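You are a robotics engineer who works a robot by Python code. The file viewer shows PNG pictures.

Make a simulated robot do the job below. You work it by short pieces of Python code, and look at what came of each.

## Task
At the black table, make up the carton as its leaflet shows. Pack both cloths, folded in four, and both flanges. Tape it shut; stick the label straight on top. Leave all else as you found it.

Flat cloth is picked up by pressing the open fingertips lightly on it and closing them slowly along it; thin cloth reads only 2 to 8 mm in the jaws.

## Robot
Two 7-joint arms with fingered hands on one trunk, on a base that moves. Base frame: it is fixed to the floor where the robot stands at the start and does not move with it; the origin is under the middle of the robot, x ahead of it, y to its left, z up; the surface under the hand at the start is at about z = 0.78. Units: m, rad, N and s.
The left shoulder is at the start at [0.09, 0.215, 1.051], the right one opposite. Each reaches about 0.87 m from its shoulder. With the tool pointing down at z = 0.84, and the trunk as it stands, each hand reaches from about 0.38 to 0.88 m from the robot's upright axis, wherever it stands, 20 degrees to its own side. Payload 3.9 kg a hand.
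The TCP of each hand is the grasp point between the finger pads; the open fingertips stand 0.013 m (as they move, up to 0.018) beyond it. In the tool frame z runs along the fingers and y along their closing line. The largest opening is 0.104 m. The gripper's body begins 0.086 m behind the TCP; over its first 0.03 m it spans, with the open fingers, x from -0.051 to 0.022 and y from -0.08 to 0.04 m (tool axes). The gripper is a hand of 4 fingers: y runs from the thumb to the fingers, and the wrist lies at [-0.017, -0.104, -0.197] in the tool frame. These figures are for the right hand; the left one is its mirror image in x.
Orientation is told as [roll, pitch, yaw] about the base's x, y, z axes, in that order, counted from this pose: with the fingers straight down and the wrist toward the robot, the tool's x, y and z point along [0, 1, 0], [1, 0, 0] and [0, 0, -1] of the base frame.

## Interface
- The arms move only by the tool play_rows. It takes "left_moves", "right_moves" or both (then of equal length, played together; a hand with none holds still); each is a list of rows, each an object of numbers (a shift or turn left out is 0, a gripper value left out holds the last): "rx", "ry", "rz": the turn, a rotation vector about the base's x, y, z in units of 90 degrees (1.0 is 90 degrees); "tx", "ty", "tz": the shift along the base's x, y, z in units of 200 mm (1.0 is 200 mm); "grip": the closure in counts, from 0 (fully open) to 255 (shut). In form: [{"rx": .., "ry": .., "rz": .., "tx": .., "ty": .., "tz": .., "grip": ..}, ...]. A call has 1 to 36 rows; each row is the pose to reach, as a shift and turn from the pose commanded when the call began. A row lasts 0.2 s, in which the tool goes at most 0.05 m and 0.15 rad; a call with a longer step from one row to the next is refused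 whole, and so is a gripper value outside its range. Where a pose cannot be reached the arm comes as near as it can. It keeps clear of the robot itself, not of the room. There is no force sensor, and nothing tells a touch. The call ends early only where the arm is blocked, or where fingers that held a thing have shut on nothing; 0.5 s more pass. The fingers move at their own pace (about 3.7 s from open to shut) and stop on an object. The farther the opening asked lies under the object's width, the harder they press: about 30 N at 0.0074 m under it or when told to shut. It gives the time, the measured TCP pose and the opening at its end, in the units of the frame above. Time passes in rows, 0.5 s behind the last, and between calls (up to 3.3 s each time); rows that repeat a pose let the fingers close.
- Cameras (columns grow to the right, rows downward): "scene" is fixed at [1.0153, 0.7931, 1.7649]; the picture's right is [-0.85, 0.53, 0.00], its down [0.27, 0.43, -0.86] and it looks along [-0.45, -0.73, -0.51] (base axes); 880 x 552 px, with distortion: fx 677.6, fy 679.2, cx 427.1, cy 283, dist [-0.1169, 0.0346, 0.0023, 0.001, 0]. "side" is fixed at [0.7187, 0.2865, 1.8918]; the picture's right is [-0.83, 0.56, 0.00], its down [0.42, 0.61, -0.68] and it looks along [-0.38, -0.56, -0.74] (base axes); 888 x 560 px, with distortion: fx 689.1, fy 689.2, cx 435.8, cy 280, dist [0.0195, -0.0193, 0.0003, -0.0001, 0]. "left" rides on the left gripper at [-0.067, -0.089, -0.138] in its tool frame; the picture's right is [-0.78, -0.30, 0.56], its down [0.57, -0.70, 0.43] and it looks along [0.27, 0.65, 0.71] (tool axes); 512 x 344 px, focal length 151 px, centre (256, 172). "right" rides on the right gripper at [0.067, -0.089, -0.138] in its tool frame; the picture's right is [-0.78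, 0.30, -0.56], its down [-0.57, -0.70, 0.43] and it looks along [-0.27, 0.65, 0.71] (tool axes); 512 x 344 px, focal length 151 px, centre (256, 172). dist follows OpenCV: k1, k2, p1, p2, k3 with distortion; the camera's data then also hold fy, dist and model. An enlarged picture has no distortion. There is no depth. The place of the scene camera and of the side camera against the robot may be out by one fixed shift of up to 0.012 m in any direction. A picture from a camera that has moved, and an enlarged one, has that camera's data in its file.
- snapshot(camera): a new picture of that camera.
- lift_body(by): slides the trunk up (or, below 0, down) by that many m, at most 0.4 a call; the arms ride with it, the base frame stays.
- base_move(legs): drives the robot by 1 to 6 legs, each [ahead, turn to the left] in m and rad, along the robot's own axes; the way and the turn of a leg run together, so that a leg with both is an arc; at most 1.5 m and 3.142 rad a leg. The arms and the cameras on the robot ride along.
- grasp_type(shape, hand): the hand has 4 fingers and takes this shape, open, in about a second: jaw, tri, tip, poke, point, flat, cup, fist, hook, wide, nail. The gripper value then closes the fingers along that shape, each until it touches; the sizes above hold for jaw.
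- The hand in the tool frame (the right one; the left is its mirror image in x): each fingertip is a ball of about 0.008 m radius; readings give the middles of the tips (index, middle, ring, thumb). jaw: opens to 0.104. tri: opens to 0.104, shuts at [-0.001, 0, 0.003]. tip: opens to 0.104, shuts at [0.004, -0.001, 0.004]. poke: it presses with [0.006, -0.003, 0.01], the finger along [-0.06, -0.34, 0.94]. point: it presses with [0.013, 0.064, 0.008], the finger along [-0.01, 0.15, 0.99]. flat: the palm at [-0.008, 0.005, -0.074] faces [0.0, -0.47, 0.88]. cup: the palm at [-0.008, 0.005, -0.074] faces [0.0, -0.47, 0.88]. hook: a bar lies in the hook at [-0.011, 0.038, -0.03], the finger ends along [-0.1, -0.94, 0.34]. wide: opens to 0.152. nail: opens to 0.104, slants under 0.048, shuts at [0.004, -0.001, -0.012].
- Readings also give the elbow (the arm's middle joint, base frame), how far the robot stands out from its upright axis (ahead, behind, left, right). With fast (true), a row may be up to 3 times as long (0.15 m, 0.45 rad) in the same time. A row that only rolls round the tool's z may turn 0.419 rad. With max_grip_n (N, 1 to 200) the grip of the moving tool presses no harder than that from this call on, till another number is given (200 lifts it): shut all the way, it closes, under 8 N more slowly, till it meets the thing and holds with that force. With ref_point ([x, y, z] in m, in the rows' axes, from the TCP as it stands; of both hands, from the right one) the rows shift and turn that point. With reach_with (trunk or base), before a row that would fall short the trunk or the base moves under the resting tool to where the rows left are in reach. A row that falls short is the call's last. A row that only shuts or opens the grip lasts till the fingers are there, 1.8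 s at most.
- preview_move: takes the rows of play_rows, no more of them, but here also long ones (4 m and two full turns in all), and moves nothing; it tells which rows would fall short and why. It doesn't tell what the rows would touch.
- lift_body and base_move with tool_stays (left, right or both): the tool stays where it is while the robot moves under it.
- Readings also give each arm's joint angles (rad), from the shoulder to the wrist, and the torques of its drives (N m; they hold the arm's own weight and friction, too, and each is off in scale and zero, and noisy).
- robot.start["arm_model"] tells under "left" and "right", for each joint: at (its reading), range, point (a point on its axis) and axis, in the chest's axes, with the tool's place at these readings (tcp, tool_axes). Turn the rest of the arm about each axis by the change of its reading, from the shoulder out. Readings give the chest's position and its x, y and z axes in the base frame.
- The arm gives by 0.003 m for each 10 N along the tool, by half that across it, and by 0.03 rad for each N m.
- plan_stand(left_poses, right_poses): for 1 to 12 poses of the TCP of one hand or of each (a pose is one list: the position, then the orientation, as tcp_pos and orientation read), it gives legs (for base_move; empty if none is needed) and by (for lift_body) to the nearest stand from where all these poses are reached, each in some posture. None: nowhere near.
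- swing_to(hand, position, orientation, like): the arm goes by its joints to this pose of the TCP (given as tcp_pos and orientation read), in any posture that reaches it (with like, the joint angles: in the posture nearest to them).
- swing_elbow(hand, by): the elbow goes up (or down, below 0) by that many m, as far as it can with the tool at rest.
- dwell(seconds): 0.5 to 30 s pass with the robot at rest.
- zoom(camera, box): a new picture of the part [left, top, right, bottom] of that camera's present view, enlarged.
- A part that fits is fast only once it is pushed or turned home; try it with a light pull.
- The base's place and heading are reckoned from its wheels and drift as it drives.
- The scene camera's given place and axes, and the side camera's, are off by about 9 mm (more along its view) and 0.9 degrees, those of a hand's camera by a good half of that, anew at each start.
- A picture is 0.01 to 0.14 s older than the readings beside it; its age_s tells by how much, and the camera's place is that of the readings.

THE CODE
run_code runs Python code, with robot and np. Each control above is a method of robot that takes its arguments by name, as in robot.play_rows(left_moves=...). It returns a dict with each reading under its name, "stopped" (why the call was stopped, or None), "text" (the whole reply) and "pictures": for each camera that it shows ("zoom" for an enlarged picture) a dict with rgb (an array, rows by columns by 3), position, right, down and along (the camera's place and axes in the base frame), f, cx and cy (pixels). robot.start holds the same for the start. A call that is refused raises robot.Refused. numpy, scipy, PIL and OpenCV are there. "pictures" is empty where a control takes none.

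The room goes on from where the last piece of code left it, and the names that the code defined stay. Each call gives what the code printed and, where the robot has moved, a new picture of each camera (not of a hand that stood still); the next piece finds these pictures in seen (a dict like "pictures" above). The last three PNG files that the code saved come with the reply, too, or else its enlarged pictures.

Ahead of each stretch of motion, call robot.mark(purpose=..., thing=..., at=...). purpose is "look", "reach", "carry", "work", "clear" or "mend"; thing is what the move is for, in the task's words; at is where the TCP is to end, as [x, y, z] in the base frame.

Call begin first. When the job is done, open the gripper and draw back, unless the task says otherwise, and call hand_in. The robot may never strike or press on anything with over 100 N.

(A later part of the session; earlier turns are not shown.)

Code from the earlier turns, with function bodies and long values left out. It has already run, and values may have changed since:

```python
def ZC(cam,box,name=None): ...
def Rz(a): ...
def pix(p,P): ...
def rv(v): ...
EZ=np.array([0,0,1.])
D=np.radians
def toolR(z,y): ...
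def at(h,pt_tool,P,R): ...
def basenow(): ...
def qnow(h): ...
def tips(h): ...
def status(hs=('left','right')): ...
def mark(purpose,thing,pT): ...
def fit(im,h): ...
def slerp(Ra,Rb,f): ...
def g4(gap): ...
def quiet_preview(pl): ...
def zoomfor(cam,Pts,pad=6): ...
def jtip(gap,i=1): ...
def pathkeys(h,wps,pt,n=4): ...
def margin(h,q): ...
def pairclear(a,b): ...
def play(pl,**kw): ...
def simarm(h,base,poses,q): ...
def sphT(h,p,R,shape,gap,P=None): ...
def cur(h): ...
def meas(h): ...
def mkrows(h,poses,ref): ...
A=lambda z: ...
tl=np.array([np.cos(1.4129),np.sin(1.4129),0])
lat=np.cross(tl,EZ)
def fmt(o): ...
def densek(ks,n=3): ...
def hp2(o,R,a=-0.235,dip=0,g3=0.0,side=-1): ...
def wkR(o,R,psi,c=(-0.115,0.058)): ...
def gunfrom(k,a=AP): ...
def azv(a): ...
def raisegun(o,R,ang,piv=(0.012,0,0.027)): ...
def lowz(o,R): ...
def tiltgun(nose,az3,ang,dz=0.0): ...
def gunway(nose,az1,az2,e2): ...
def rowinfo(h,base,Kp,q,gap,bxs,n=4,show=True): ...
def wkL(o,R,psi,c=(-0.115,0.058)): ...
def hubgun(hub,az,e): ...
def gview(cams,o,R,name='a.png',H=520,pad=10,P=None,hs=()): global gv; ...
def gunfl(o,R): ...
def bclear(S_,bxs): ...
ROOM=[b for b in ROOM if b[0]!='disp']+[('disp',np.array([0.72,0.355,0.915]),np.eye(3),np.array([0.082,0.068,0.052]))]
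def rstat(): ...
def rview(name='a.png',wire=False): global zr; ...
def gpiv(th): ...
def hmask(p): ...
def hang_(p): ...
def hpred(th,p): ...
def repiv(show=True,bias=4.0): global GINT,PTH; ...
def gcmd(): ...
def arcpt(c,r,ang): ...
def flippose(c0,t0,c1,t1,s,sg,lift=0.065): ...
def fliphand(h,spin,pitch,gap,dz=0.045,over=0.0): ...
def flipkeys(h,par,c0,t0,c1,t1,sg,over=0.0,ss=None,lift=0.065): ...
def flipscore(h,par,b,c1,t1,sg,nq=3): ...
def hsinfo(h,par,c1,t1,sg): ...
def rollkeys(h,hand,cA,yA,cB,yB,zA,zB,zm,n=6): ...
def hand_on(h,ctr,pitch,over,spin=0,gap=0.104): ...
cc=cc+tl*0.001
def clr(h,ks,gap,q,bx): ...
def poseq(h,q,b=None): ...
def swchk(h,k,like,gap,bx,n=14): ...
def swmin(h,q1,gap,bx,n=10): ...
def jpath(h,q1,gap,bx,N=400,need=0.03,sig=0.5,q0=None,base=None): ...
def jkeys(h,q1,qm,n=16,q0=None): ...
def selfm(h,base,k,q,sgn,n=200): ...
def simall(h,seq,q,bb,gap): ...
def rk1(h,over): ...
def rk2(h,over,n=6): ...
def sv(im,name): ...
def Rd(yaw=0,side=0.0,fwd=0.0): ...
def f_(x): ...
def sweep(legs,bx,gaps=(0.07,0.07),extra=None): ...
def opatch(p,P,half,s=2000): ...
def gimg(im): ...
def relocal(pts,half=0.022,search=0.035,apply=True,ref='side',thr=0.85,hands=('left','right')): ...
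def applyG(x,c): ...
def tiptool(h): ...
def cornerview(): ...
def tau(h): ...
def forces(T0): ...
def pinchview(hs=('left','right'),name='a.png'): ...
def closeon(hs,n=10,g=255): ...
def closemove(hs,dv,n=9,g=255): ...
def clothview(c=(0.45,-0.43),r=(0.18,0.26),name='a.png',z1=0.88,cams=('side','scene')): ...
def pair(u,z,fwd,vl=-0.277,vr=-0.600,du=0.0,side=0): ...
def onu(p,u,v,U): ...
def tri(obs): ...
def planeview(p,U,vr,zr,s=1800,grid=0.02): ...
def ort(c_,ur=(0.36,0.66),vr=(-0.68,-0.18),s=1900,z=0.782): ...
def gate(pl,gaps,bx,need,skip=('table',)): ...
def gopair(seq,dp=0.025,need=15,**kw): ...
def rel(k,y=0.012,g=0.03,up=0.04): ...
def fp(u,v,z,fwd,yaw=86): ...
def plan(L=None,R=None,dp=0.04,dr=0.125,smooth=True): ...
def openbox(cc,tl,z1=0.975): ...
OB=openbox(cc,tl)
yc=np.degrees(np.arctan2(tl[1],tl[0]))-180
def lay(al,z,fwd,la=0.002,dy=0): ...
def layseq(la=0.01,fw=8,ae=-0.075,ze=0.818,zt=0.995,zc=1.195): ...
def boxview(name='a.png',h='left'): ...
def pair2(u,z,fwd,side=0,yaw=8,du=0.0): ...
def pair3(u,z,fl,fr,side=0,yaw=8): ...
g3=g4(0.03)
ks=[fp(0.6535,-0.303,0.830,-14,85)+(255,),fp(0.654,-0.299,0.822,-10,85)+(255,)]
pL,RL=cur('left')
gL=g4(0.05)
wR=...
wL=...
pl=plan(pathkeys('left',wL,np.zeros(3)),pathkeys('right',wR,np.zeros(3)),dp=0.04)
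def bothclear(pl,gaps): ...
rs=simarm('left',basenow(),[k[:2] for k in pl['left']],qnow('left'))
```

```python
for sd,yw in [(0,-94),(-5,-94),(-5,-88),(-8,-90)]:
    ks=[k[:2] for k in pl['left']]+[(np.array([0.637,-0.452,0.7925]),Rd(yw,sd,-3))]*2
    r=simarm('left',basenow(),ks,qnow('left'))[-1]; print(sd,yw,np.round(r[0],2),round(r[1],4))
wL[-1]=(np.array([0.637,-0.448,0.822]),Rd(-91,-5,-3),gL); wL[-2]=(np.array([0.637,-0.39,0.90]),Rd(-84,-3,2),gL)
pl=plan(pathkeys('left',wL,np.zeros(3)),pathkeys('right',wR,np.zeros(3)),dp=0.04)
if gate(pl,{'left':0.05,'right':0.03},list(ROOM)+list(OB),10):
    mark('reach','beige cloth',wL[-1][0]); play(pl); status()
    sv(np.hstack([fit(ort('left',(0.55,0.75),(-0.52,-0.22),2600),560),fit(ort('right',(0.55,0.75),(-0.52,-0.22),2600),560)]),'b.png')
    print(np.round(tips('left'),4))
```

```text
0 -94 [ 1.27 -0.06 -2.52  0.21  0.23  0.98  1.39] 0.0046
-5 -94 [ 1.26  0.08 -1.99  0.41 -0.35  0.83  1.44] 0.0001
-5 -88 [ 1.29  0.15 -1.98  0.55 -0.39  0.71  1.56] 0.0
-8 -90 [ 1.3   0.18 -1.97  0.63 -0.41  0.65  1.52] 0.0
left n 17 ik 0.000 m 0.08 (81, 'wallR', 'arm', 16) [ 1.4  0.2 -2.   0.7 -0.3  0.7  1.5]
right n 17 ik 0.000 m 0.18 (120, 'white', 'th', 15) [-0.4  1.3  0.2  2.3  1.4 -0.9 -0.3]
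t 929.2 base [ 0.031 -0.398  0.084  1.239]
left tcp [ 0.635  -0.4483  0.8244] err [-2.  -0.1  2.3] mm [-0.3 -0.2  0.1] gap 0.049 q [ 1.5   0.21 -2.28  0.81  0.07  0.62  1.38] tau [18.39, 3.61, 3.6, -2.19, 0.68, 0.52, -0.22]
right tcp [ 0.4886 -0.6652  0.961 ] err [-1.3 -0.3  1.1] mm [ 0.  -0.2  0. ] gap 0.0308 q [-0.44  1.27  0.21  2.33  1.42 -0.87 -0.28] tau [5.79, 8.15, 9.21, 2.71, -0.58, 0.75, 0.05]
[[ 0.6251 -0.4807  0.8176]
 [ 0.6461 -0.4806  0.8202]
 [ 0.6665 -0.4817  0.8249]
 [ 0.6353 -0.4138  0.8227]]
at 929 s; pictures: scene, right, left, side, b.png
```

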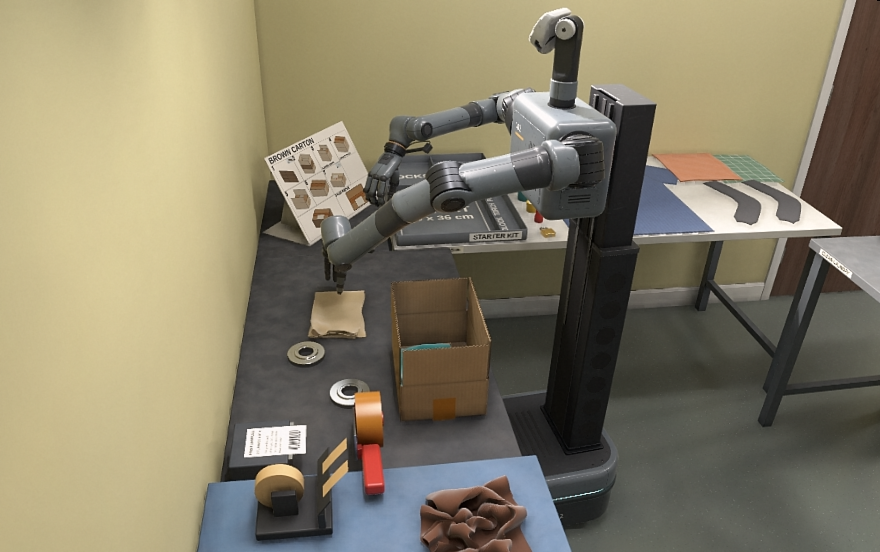

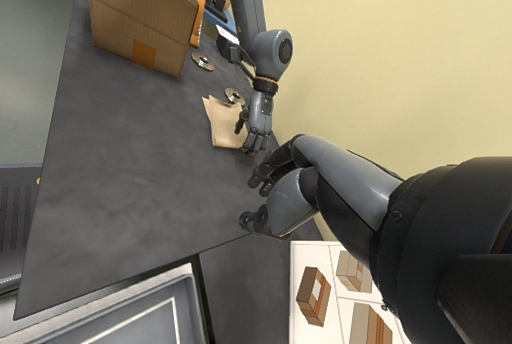

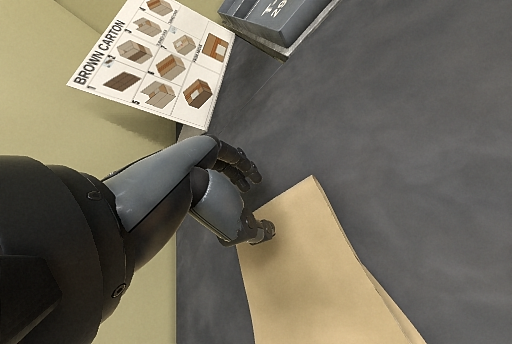

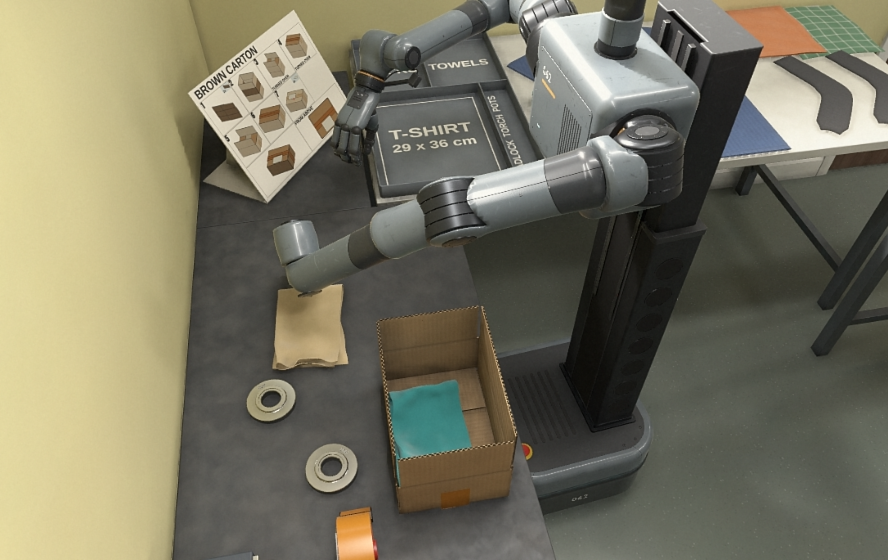

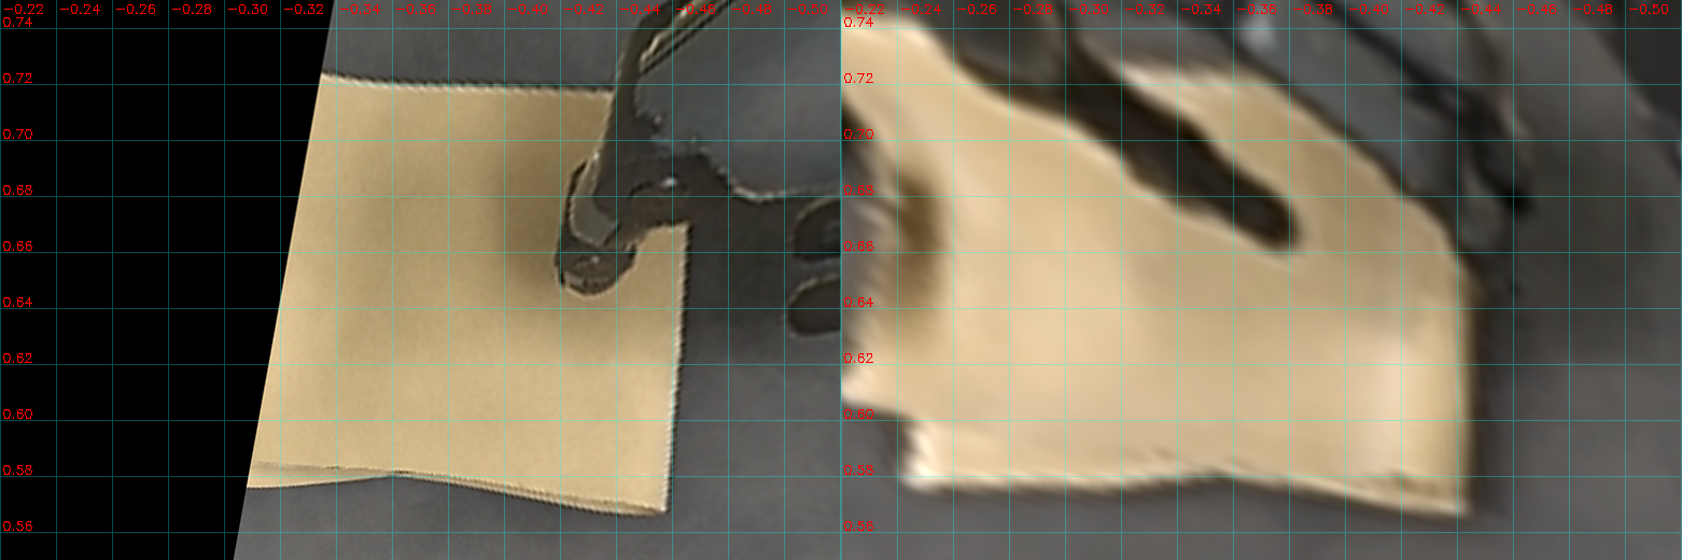

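```python
T0={'left':tau('left')}
Rk=Rd(-91,-3.5,-2.5); kk=(np.array([0.639,-0.4415,0.792]),Rk)
pl={'left':[(np.array([0.638,-0.445,0.808]),slerp(cur('left')[1],Rk,0.6),gL),(np.array([0.639,-0.442,0.798]),Rk,gL),(kk[0]+EZ*0.002,Rk,gL),kk+(gL,)]}
if gate(pl,0.05,list(ROOM)+list(OB),10):
    mark('reach','beige cloth',kk[0]); play(pl); forces(T0); print(np.round(tips('left'),4))
    mark('work','beige cloth',kk[0]+np.array([0,0.006,0]))
    closemove(['left'],{'left':[0,0.007,0.0005]},n=12); forces(T0); print(np.round(tips('left'),4), basenow())
    pinchview(('left',),'a.png')
```

```text
left n 4 ik 0.000 m 0.30 (59, 'wallR', 'arm', 3) [ 1.3  0.1 -2.1  0.5 -0.1  0.8  1.4]
left F [ 1.4 -0.9 -4.3] err [-1.8 -0.4  4.1] z 0.7961 gap 0.0490
[[ 0.6268 -0.4737  0.791 ]
 [ 0.6481 -0.4744  0.7918]
 [ 0.6687 -0.4755  0.796 ]
 [ 0.6375 -0.4075  0.794 ]]
left F [-0.2  0.2 -1.4] err [-1.9 -0.   3.1] z 0.7954 gap 0.0056
[[ 0.629  -0.4454  0.7909]
 [ 0.648  -0.445   0.7922]
 [ 0.6666 -0.441   0.7962]
 [ 0.637  -0.434   0.7965]] (np.float64(0.0303964900207014), np.float64(-0.3986377398335128), np.float64(0.08387372716225494), np.float64(1.2395999999999998))
at 935 s; pictures: scene, left, side, a.png
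```

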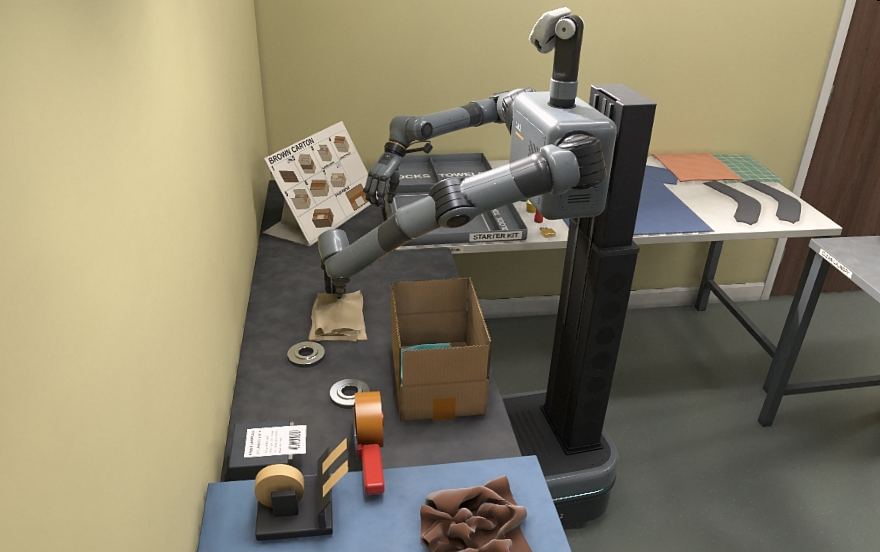

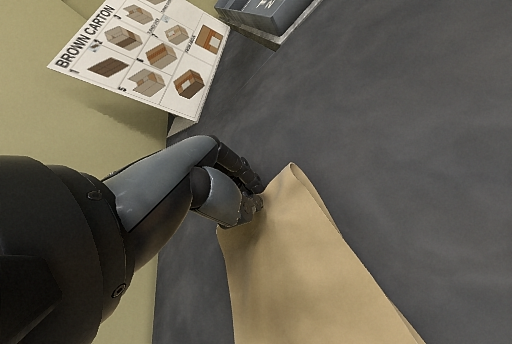

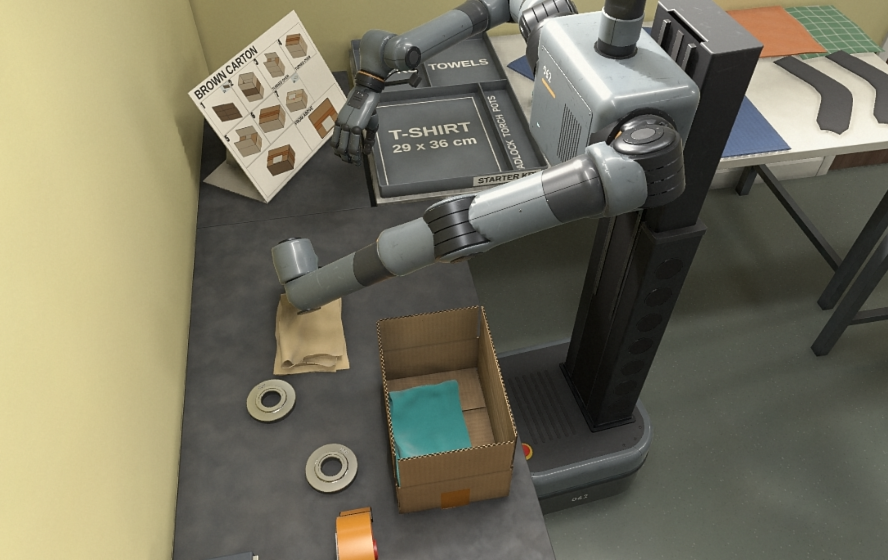

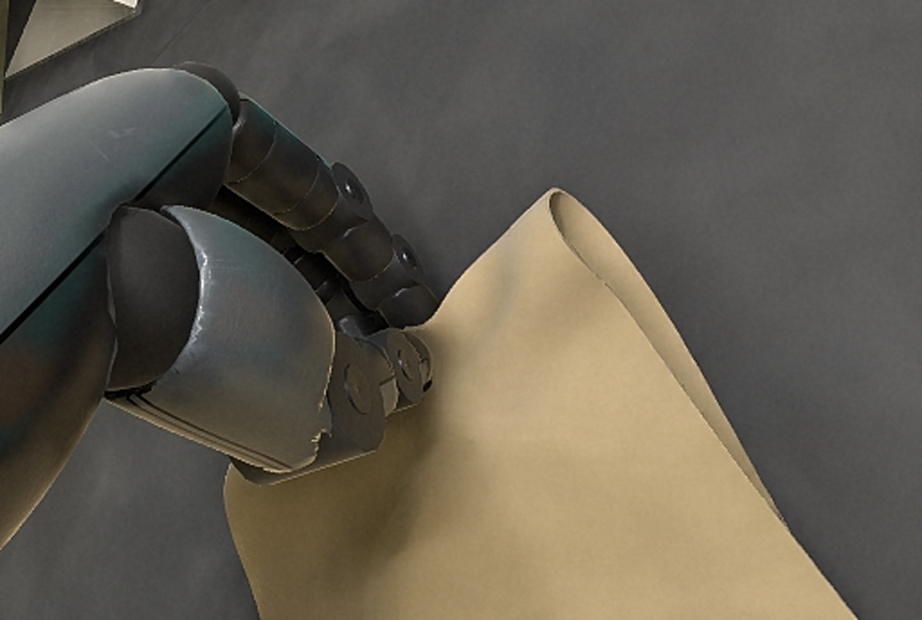

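```python
wL=[(np.array([0.639,-0.425,0.825]),Rd(-91,-3,0)),(np.array([0.638,-0.385,0.89]),Rd(-91,-2,3)),(np.array([0.63,-0.33,0.965]),Rd(-90,0,6)),(np.array([0.615,-0.295,1.03]),Rd(-90,0,8))]
pl=plan(L=pathkeys('left',wL,np.zeros(3)),dp=0.028)
if gate(pl,0.005,list(ROOM)+list(OB),10):
    mark('carry','beige cloth',wL[-1][0]); play(pl); status(('left',))
    P=np.array([[0.615+a*0.1,-0.295+b*0.05,z] for a in(-1,1) for b in(-1,1) for z in (0.78,1.06)])
    sv(np.hstack([fit(A(zoomfor(c_,P,pad=4)),620) for c_ in ('right','scene')]),'a.png')
```

```text
left n 11 ik 0.000 m 0.39 (63, 'wallF', 'arm', 0) [ 1.5  1.  -1.8  1.3 -0.4  1.   1.6]
t 938.6 base [ 0.031 -0.398  0.084  1.239]
left tcp [ 0.6123 -0.2958  1.0317] err [-2.7 -0.6  1.8] mm [ 0.  -0.3  0.1] gap 0.0046 q [ 1.72  0.94 -2.07  1.35 -0.12  0.89  1.44] tau [19.36, 4.39, 7.25, -0.4, 0.83, 0.46, -0.1]
at 939 s; pictures: scene, left, side, a.png
```

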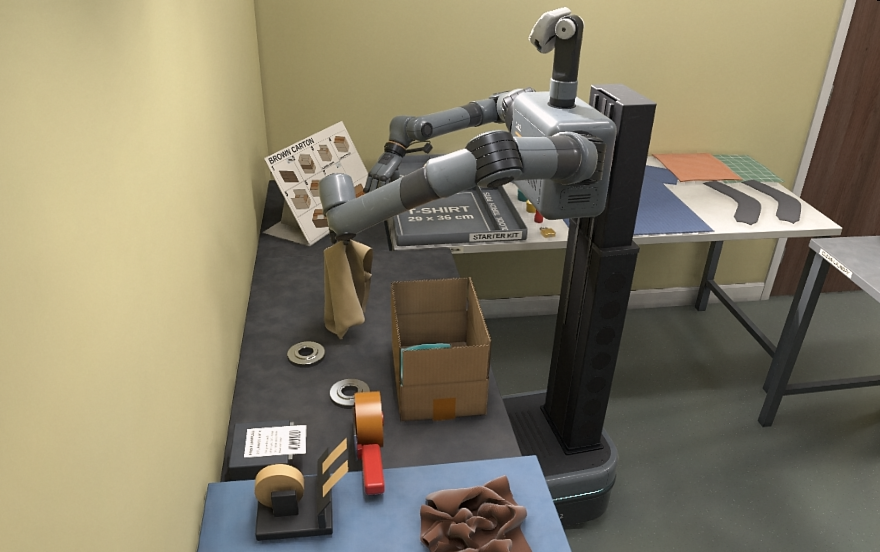

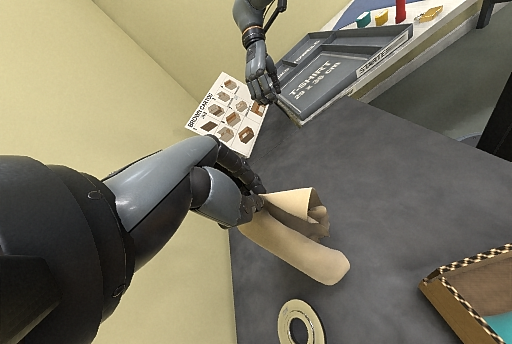

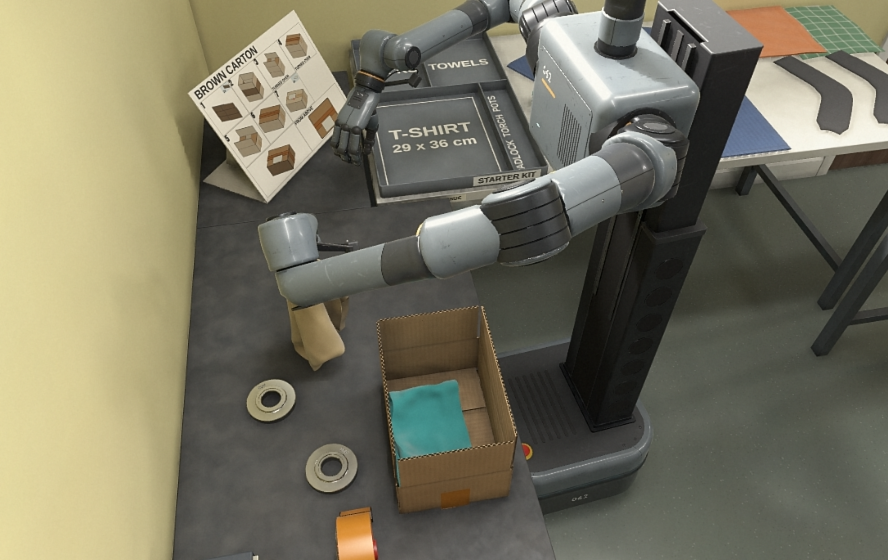

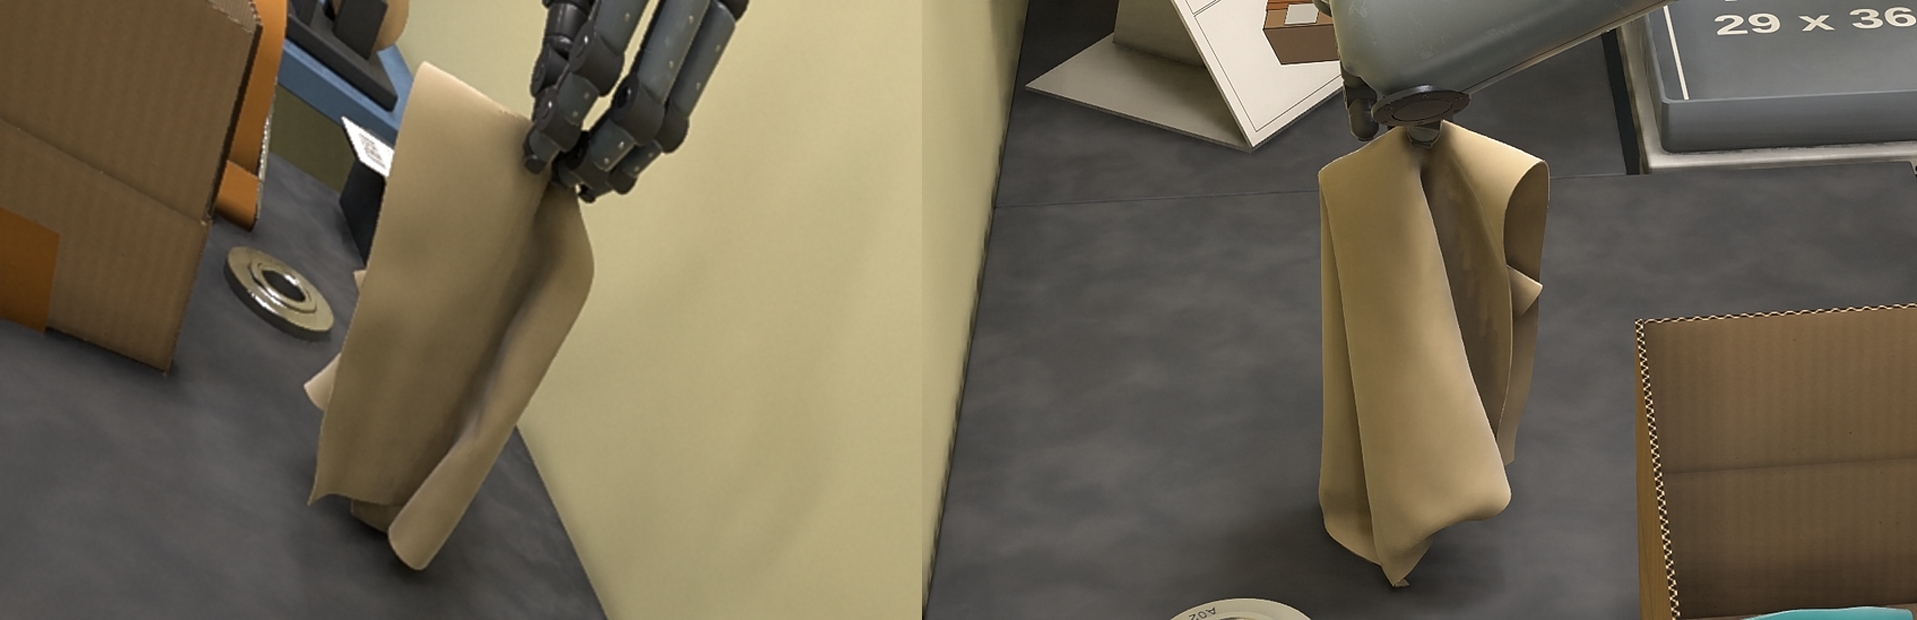

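```python
P=np.array([[0.615+a*0.09,-0.295+b*0.05,z] for a in(-1,1) for b in(-1,1) for z in (0.79,1.04)])
zs={c_:zoomfor(c_,P,pad=2) for c_ in ('right','scene','side')}
zs['left']=ZC('left',[230,170,370,300])
sv(np.hstack([fit(A(zs[c_]),900) for c_ in ('scene',)]),'a.png')
sv(np.hstack([fit(A(zs[c_]),800) for c_ in ('left','side')]),'b.png')
sv(fit(A(zs['right']),900),'c.png')
print({c_:A(zs[c_]).shape for c_ in zs})
```

```text
{'right': (344, 512, 3), 'scene': (548, 880, 3), 'side': (562, 888, 3), 'left': (344, 512, 3)}
at 939 s; pictures: a.png, b.png, c.png
```

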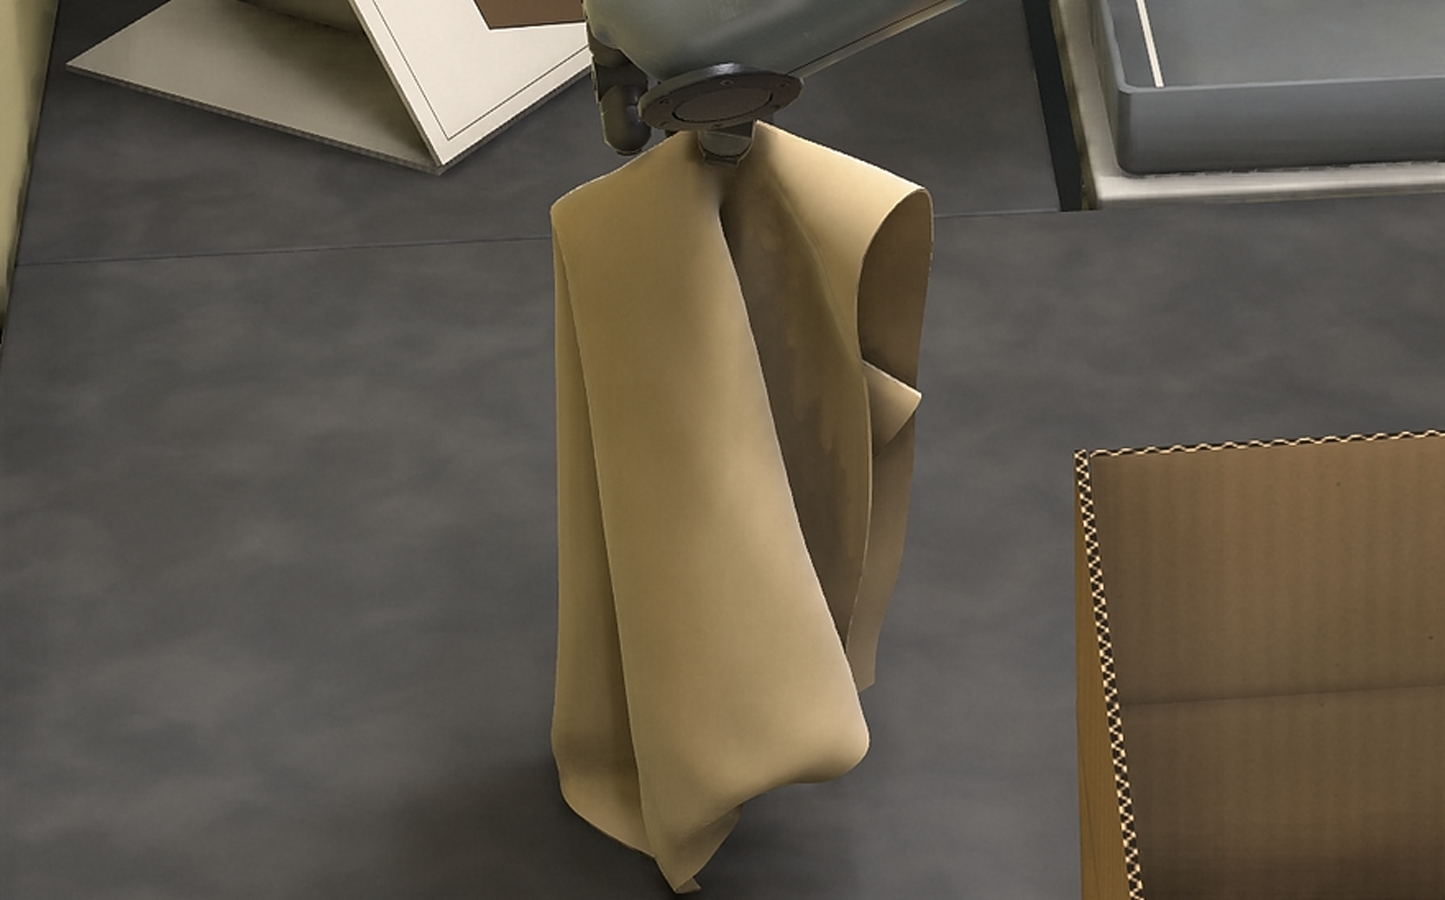

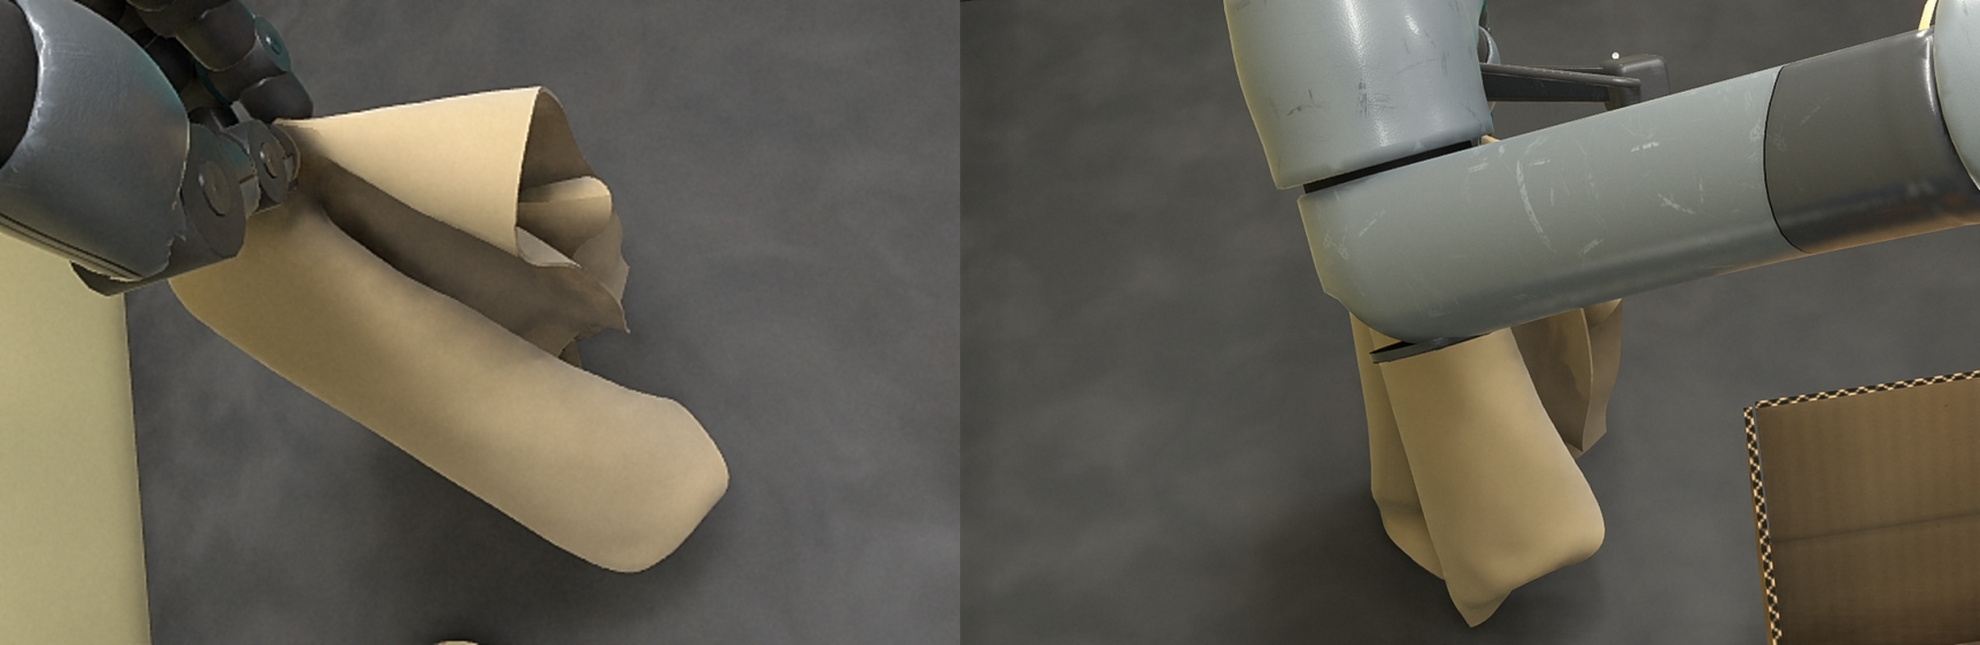

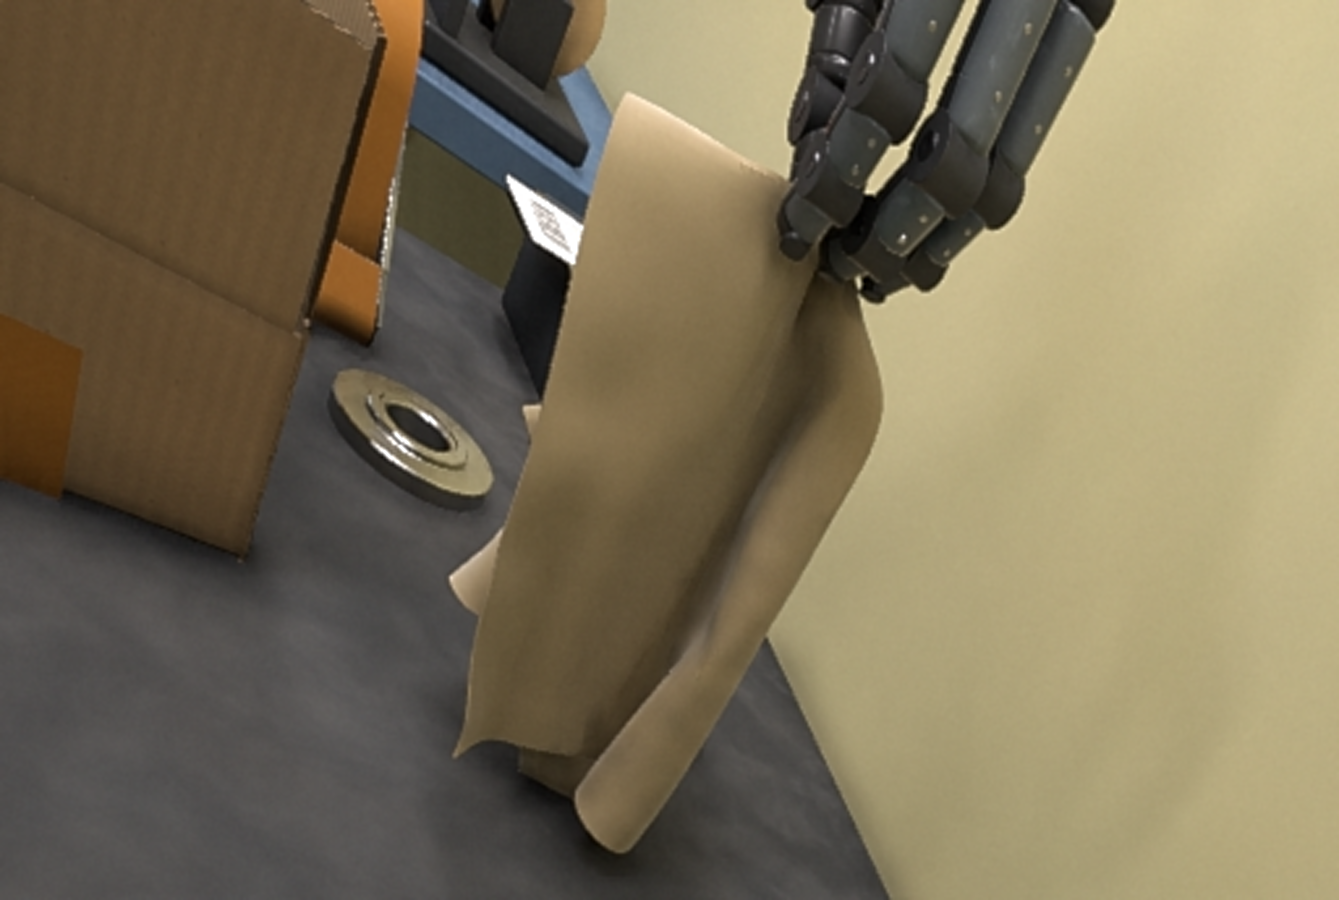

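```python
sS=548/900.; sL=344/645.; sR=344/900.; sD=562/645.
def Sx(x,y): return (zs['scene'],x*sS,y*sS)
def Lx(x,y): return (zs['left'],x*sL,y*sL)
def Rx_(x,y): return (zs['right'],x*sR,y*sR)
def Dx(x,y): return (zs['side'],(x-960)*sD,y*sD)
def trir(obs):
    X=tri(obs); return np.round(X,4),[np.round(np.array(pix(o[0],X[None])).ravel()-o[1:],1) for o in obs]
print('outer near end',trir([Sx(925,188),Lx(540,87),Rx_(628,95)]))
print('inner tip',trir([Sx(921,395),Lx(580,266),Dx(1621,299)]))
print('inner tip alt',trir([Sx(921,395),Lx(610,195)]))
print('inner tip R',trir([Sx(921,395),Rx_(525,408)]))
print('far corner',trir([Sx(552,208),Rx_(882,400)]))
print('O2 corner',trir([Sx(875,685),Rx_(456,757)]))
print('bottom',trir([Sx(683,892),Dx(1470,625)]))
print('bulge',trir([Sx(870,750),Dx(1604,530),Rx_(450,578)]))
```

```text
outer near end (array([ 0.5522, -0.2802,  1.019 ]), [array([ 2.3, -5.9]), array([-4.9,  6.5]), array([-3.1,  1.5])])
inner tip (array([ 0.5617, -0.2736,  0.9491]), [array([-8.9, -4.2]), array([17.1, -5.9]), array([-8.5,  2.9])])
inner tip alt (array([ 0.5552, -0.2955,  0.9333]), [array([1.6, 0.2]), array([-1.5,  0.6])])
inner tip R (array([ 0.5563, -0.2927,  0.9352]), [array([-0.3, -0.1]), array([-0.2, -0. ])])
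far corner (array([ 0.6674, -0.3065,  1.0021]), [array([-0.5, -0.5]), array([-0.4,  0. ])])
O2 corner (array([ 0.574 , -0.3198,  0.8092]), [array([-1.4, -0.5]), array([-0.7, -0.1])])
bottom (array([ 0.6416, -0.2409,  0.7871]), [array([-2.6, -0.3]), array([2.7, 0.1])])
bulge (array([ 0.579 , -0.2415,  0.8381]), [array([-0.4, -2.9]), array([0. , 2.6]), array([-0.4,  0.4])])
at 939 s; pictures: none, as the robot has not moved
```

```python
def Rh(az,pitch,roll=0):
    z=azv(az)*np.cos(D(pitch))-EZ*np.sin(D(pitch)); y=azv(az-90); return rv(z*D(roll))@toolR(z,y)
gp=0.05; TT=jtip(gp,3); print(TT, Rh(20,5).T)
def thk(P,R,g=gp): return at('right',jtip(g,3),P,R)+(g4(g),)
for az,pt,rl in [(20,5,0),(25,10,0),(25,10,-20),(25,5,-35),(30,15,-20)]:
    kpre=thk([0.528,-0.293,0.917],Rh(az,pt,rl))
    w=[(np.array([0.48,-0.54,0.95]),slerp(cur('right')[1],kpre[1],0.4),g4(0.04)),(np.array([0.485,-0.39,0.93]),slerp(cur('right')[1],kpre[1],0.85),g4(gp)),kpre]
    pl=plan(R=pathkeys('right',w,np.zeros(3)),dp=0.04)
    rs=simarm('right',basenow(),[k[:2] for k in pl['right']],qnow('right'))
    print(az,pt,rl,np.round(kpre[1][:,1],2),len(rs),'ik %.3f'%max(r[1] for r in rs),'m %.2f'%margin('right',rs[-1][0]),np.round(rs[-1][0],2),np.round(rs[-1][3][3],2),bclear(sphT('right',*kpre[:2],'jaw',gp,rs[-1][3]),list(ROOM)+list(OB)))
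```

```text
[ 0.     -0.0335  0.002 ] [[ 0.0819  0.0298  0.9962]
 [ 0.342  -0.9397  0.    ]
 [ 0.9361  0.3407 -0.0872]]
20 5 0 [ 0.34 -0.94  0.  ] 20 ik 0.004 m 0.16 [-0.3  -0.25 -0.76  1.74  1.36  0.99 -0.23] [ 0.06 -0.53  0.97] (68, 'wallR', 'arm')
25 10 0 [ 0.42 -0.91  0.  ] 19 ik 0.005 m 0.14 [-0.37 -0.26 -0.72  1.84  1.48  0.82 -0.43] [ 0.04 -0.53  0.97] (85, 'wallR', 'cam')
25 10 -20 [ 0.45 -0.83  0.34] 17 ik 0.000 m 0.09 [-0.43 -0.31 -0.71  1.78  1.06  0.71 -0.39] [ 0.03 -0.51  0.98] (67, 'wallR', 'cam')
25 5 -35 [ 0.39 -0.72  0.57] 16 ik 0.000 m 0.07 [-0.4  -0.33 -0.68  1.63  0.62  0.76 -0.15] [ 0.04 -0.51  0.98] (57, 'table', 'arm')
30 15 -20 [ 0.55 -0.77  0.33] 17 ik 0.003 m 0.17 [-0.41 -0.23 -0.69  1.89  1.37  0.6  -0.67] [ 0.03 -0.53  0.97] (80, 'wallR', 'cam')
at 939 s; pictures: none, as the robot has not moved
```

```python
Rk=Rh(24,16,-5); kpre=thk([0.522,-0.296,0.917],Rk)
w=[(np.array([0.485,-0.56,0.95]),slerp(cur('right')[1],kpre[1],0.35),g4(0.04)),(np.array([0.49,-0.42,0.93]),slerp(cur('right')[1],kpre[1],0.8),g4(gp)),kpre]
pl=plan(R=pathkeys('right',w,np.zeros(3)),dp=0.04)
t=robot.preview_move(**mkrows(pl)) if False else None
ok=gate(pl,gp,list(ROOM)+list(OB),15)
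print(quiet_preview(pl)[:600])
rs=simarm('right',basenow(),[k[:2] for k in pl['right']],qnow('right'))
SL=sphT('left',*cur('left'),'jaw',0.005,simarm('left',basenow(),[cur('left')],qnow('left'))[0][3])
print(min(pairclear(SL,sphT('right',*k[:2],'jaw',gp,r[3])) for k,r in zip(pl['right'],rs)))
for r in rs[::3]: print(np.round(r[0],2),np.round(r[3][3],2),round(r[1],4))
```

```text
right n 19 ik 0.002 m 0.05 (80, 'wallR', 'cam', 18) [-0.2 -0.1 -0.8  1.5 -1.7 -1.   2.9]
every row is in reach
right fingertips at the last pose, as now bent (base frame): [[0.355, -0.534, 0.927], [0.35, -0.536, 0.908], [0.341, -0.538, 0.89], [0.35, -0.488, 0.915]]
(np.float64(0.10412043923612907), 'f0', 'f0')
[-0.45  1.24  0.19  2.35  1.38 -0.84 -0.23] [ 0.09 -0.89  1.16] 0.0
[-0.51  1.02  0.07  2.45  1.02 -0.69  0.13] [ 0.05 -0.86  1.1 ] 0.0001
[-0.53  0.82 -0.2   2.46  0.37 -0.52  0.67] [ 0.02 -0.82  1.06] 0.0001
[-0.61  0.3  -0.4   2.38 -0.07 -0.47  0.79] [-0.03 -0.69  1.  ] 0.0
[-0.81 -0.24 -0.57  2.19 -0.47 -0.2   0.89] [-0.06 -0.53  1.02] 0.0
[-0.54 -0.01 -0.65  1.86 -1.75 -0.6   2.7 ] [-0.01 -0.59  0.98] 0.0
[-0.22 -0.13 -0.78  1.51 -1.68 -1.03  2.94] [ 0.08 -0.56  0.96] 0.0
at 939 s; pictures: scene, side
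```

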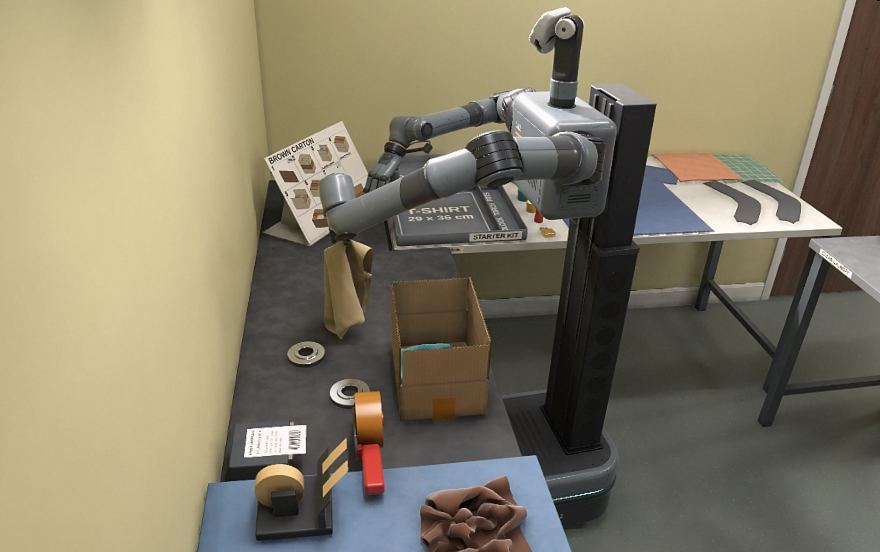

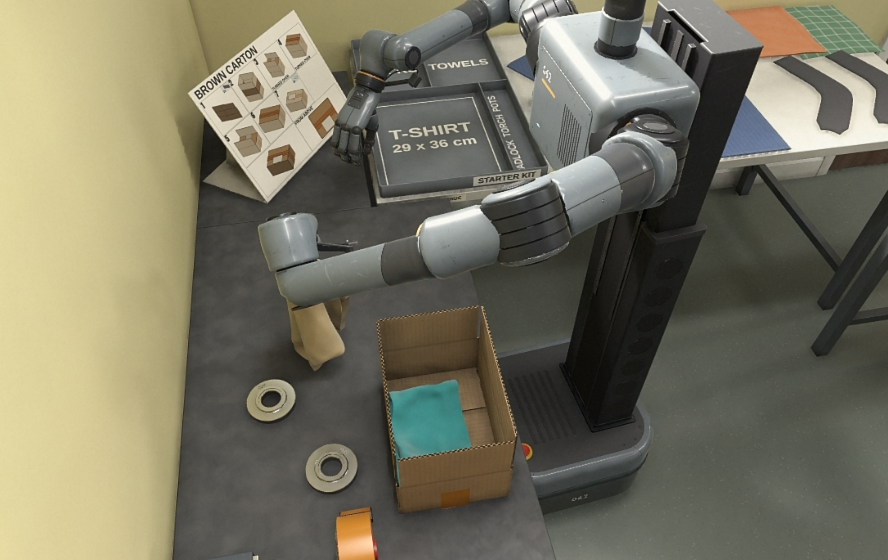

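```python
pL,RL=meas('left'); lobe=np.array([0.5555,-0.2945,0.934])-pL
for yw,az,pt,rl,PL in [(-15,92,15,0,[0.57,-0.35,1.05]),(-15,92,20,-15,[0.57,-0.35,1.05]),(-25,82,20,0,[0.57,-0.35,1.05]),(-15,92,20,0,[0.60,-0.33,1.05])]:
    PL=np.array(PL); lb=PL+Rz(D(yw+90))@lobe; dr_=azv(yw+82)
    kpre=thk(lb-dr_*0.045-EZ*0.017,Rh(az,pt,rl)); kup=thk(lb+dr_*0.02+EZ*0.07,Rh(az,pt+5,rl)); kdn=(np.array([0.64,-0.40,0.84]),Rh(az,30,rl))
    w=[(np.array([0.51,-0.59,0.955]),slerp(cur('right')[1],kpre[1],0.5),g4(0.04)),kpre]
    wl=[((pL+PL)/2+EZ*0.01,Rd((yw-90)/2,0,8)),(PL,Rd(yw,0,8))]
    pl=plan(pathkeys('left',wl,np.zeros(3)),pathkeys('right',w,np.zeros(3)),dp=0.04)
    print(yw,az,pt,rl)
    for h,ex in (('right',densek([kpre,kup,kdn]) if False else [kup,kup,kdn,kdn]),('left',[(np.array([0.645,-0.35,0.83]),Rd(yw,0,8))]*2)):
        ks=[k[:2] for k in pl[h]]+[k[:2] for k in ex]; rs=simarm(h,basenow(),ks,qnow(h)); n=len(pl[h])
        print(' ',h,n,'ik %.3f'%max(r[1] for r in rs),'m %.2f'%min(margin(h,r[0]) for r in rs),np.round(rs[n-1][0],2),np.round(rs[n-1][3][3],2),np.round(rs[-1][0],2),min(bclear(sphT(h,*k,'jaw',gp if h=='right' else 0.005,r[3]),list(ROOM)+list(OB)) for k,r in zip(ks,rs)))
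    print(' ',bothclear(pl,{'left':0.005,'right':gp}))
```

```text
-15 92 15 0
  right 13 ik 0.000 m 0.19 [-0.04  0.65 -0.31  1.98  1.48 -0.5   0.52] [ 0.15 -0.78  1.  ] [ 0.28  0.56 -0.61  1.59  1.13 -0.4   0.67] (24, 'table', 'f2')
  left 13 ik 0.000 m 0.06 [ 2.25  0.88 -2.36  2.21  0.59 -0.59  2.07] [ 0.3  -0.07  1.45] [ 1.47  0.61 -2.14  1.56  0.2  -0.59  2.06] (25, 'wallR', 'arm')
  (117, 'f0', 'f0', 12)
-15 92 20 -15
  right 12 ik 0.000 m 0.19 [-0.03  0.61 -0.25  1.96  1.65 -0.55  0.1 ] [ 0.15 -0.77  1.  ] [ 0.31  0.56 -0.54  1.49  1.72 -0.42 -0.1 ] (32, 'table', 'f2')
  left 12 ik 0.000 m 0.05 [ 2.25  0.88 -2.37  2.21  0.59 -0.59  2.07] [ 0.3  -0.07  1.45] [ 1.48  0.61 -2.14  1.55  0.2  -0.59  2.06] (25, 'wallR', 'arm')
  (100, 'f0', 'f0', 11)
-25 82 20 0
  right 13 ik 0.000 m 0.19 [-0.21  0.45 -0.32  2.13  0.82 -0.52  0.89] [ 0.09 -0.73  0.98] [ 0.11  0.32 -0.44  1.63  0.66 -0.46  0.87] (24, 'table', 'f2')
  left 13 ik 0.000 m 0.05 [ 2.28  0.88 -2.46  2.15  0.37 -0.38  2.12] [ 0.29 -0.07  1.45] [ 1.46  0.64 -2.14  1.5   0.06 -0.4   2.03] (2, 'wallR', 'arm')
  (117, 'f0', 'f0', 12)
-15 92 20 0
  right 13 ik 0.000 m 0.19 [ 0.08  0.62 -0.39  1.92  1.24 -0.51  0.7 ] [ 0.18 -0.77  1.  ] [ 0.27  0.55 -0.6   1.59  1.13 -0.4   0.66] (24, 'table', 'f2')
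  left 13 ik 0.000 m 0.05 [ 2.22  0.89 -2.38  2.12  0.6  -0.51  2.01] [ 0.3  -0.06  1.44] [ 1.47  0.61 -2.13  1.56  0.21 -0.59  2.05] (25, 'wallR', 'arm')
  (117, 'f0', 'f0', 12)
at 939 s; pictures: none, as the robot has not moved
```

```python
yw,az,pt,rl=-15,93,15,-8; PL=np.array([0.585,-0.375,1.05]); lb=PL+Rz(D(yw+90))@lobe; dr_=azv(yw+82)
kpre=thk(lb-dr_*0.05-EZ*0.017,Rh(az,pt,rl))
w=[(np.array([0.52,-0.60,0.955]),slerp(cur('right')[1],kpre[1],0.5),g4(0.04)),kpre]
wl=[((pL+PL)/2+EZ*0.008,Rd((yw-90)/2,0,8)),(PL,Rd(yw,0,8))]
pl=plan(pathkeys('left',wl,np.zeros(3)),pathkeys('right',w,np.zeros(3)),dp=0.03,dr=0.09)
print(bothclear(pl,{'left':0.005,'right':gp}))
def hangview(c,name='a.png'):
    P=np.array([[c[0]+a*0.08,c[1]+b*0.09,z] for a in(-1,1) for b in(-1,1) for z in (c[2]-0.2,c[2]+0.02)])
    global zs
    zs={'scene':zoomfor('scene',P,pad=2),'left':ZC('left',[230,170,370,300]),'right':ZC('right',[130,110,310,270])}
    sv(np.hstack([fit(A(zs[c_]),660) for c_ in ('right','left')]),name); sv(fit(A(zs['scene']),660),'b.png')
if gate(pl,{'left':0.005,'right':gp},list(ROOM)+list(OB),15):
    mark('mend','beige cloth',kpre[0]); play(pl); status(); print(lb,np.round(tips('right'),4)); hangview(PL)
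```

```text
(110, 'f0', 'f0', 16)
left n 17 ik 0.000 m 0.06 (133, 'wallF', 'th', 0) [ 2.3  0.8 -2.3  2.1  0.7 -0.6  2.1]
right n 17 ik 0.000 m 0.19 (95, 'white', 'arm', 16) [-0.   0.6 -0.2  1.9  1.7 -0.7  0.1]
t 943.0 base [ 0.031 -0.398  0.084  1.239]
left tcp [ 0.5829 -0.3751  1.0516] err [-2.1  0.1  1.6] mm [ 0.2 -0.3  0.1] gap 0.0046 q [ 2.39  0.67 -2.48  2.11  0.54 -0.47  2.32] tau [14.77, 3.77, 3.37, -2.18, -0.39, -0.29, -0.21]
right tcp [ 0.5811 -0.4748  0.9417] err [-1.6 -0.3  1.4] mm [-0.2 -0.1 -0. ] gap 0.0486 q [-0.01  0.68 -0.22  1.87  1.84 -0.58  0.11] tau [9.21, 5.12, 7.22, 6.65, 0.32, 0.34, -0.06]
[ 0.5691 -0.4295  0.9523] [[ 0.6107 -0.4658  0.9541]
 [ 0.6153 -0.471   0.9349]
 [ 0.6189 -0.4786  0.9153]
 [ 0.549  -0.4752  0.9364]]
at 945 s; pictures: scene, right, left, side, a.png, b.png
```

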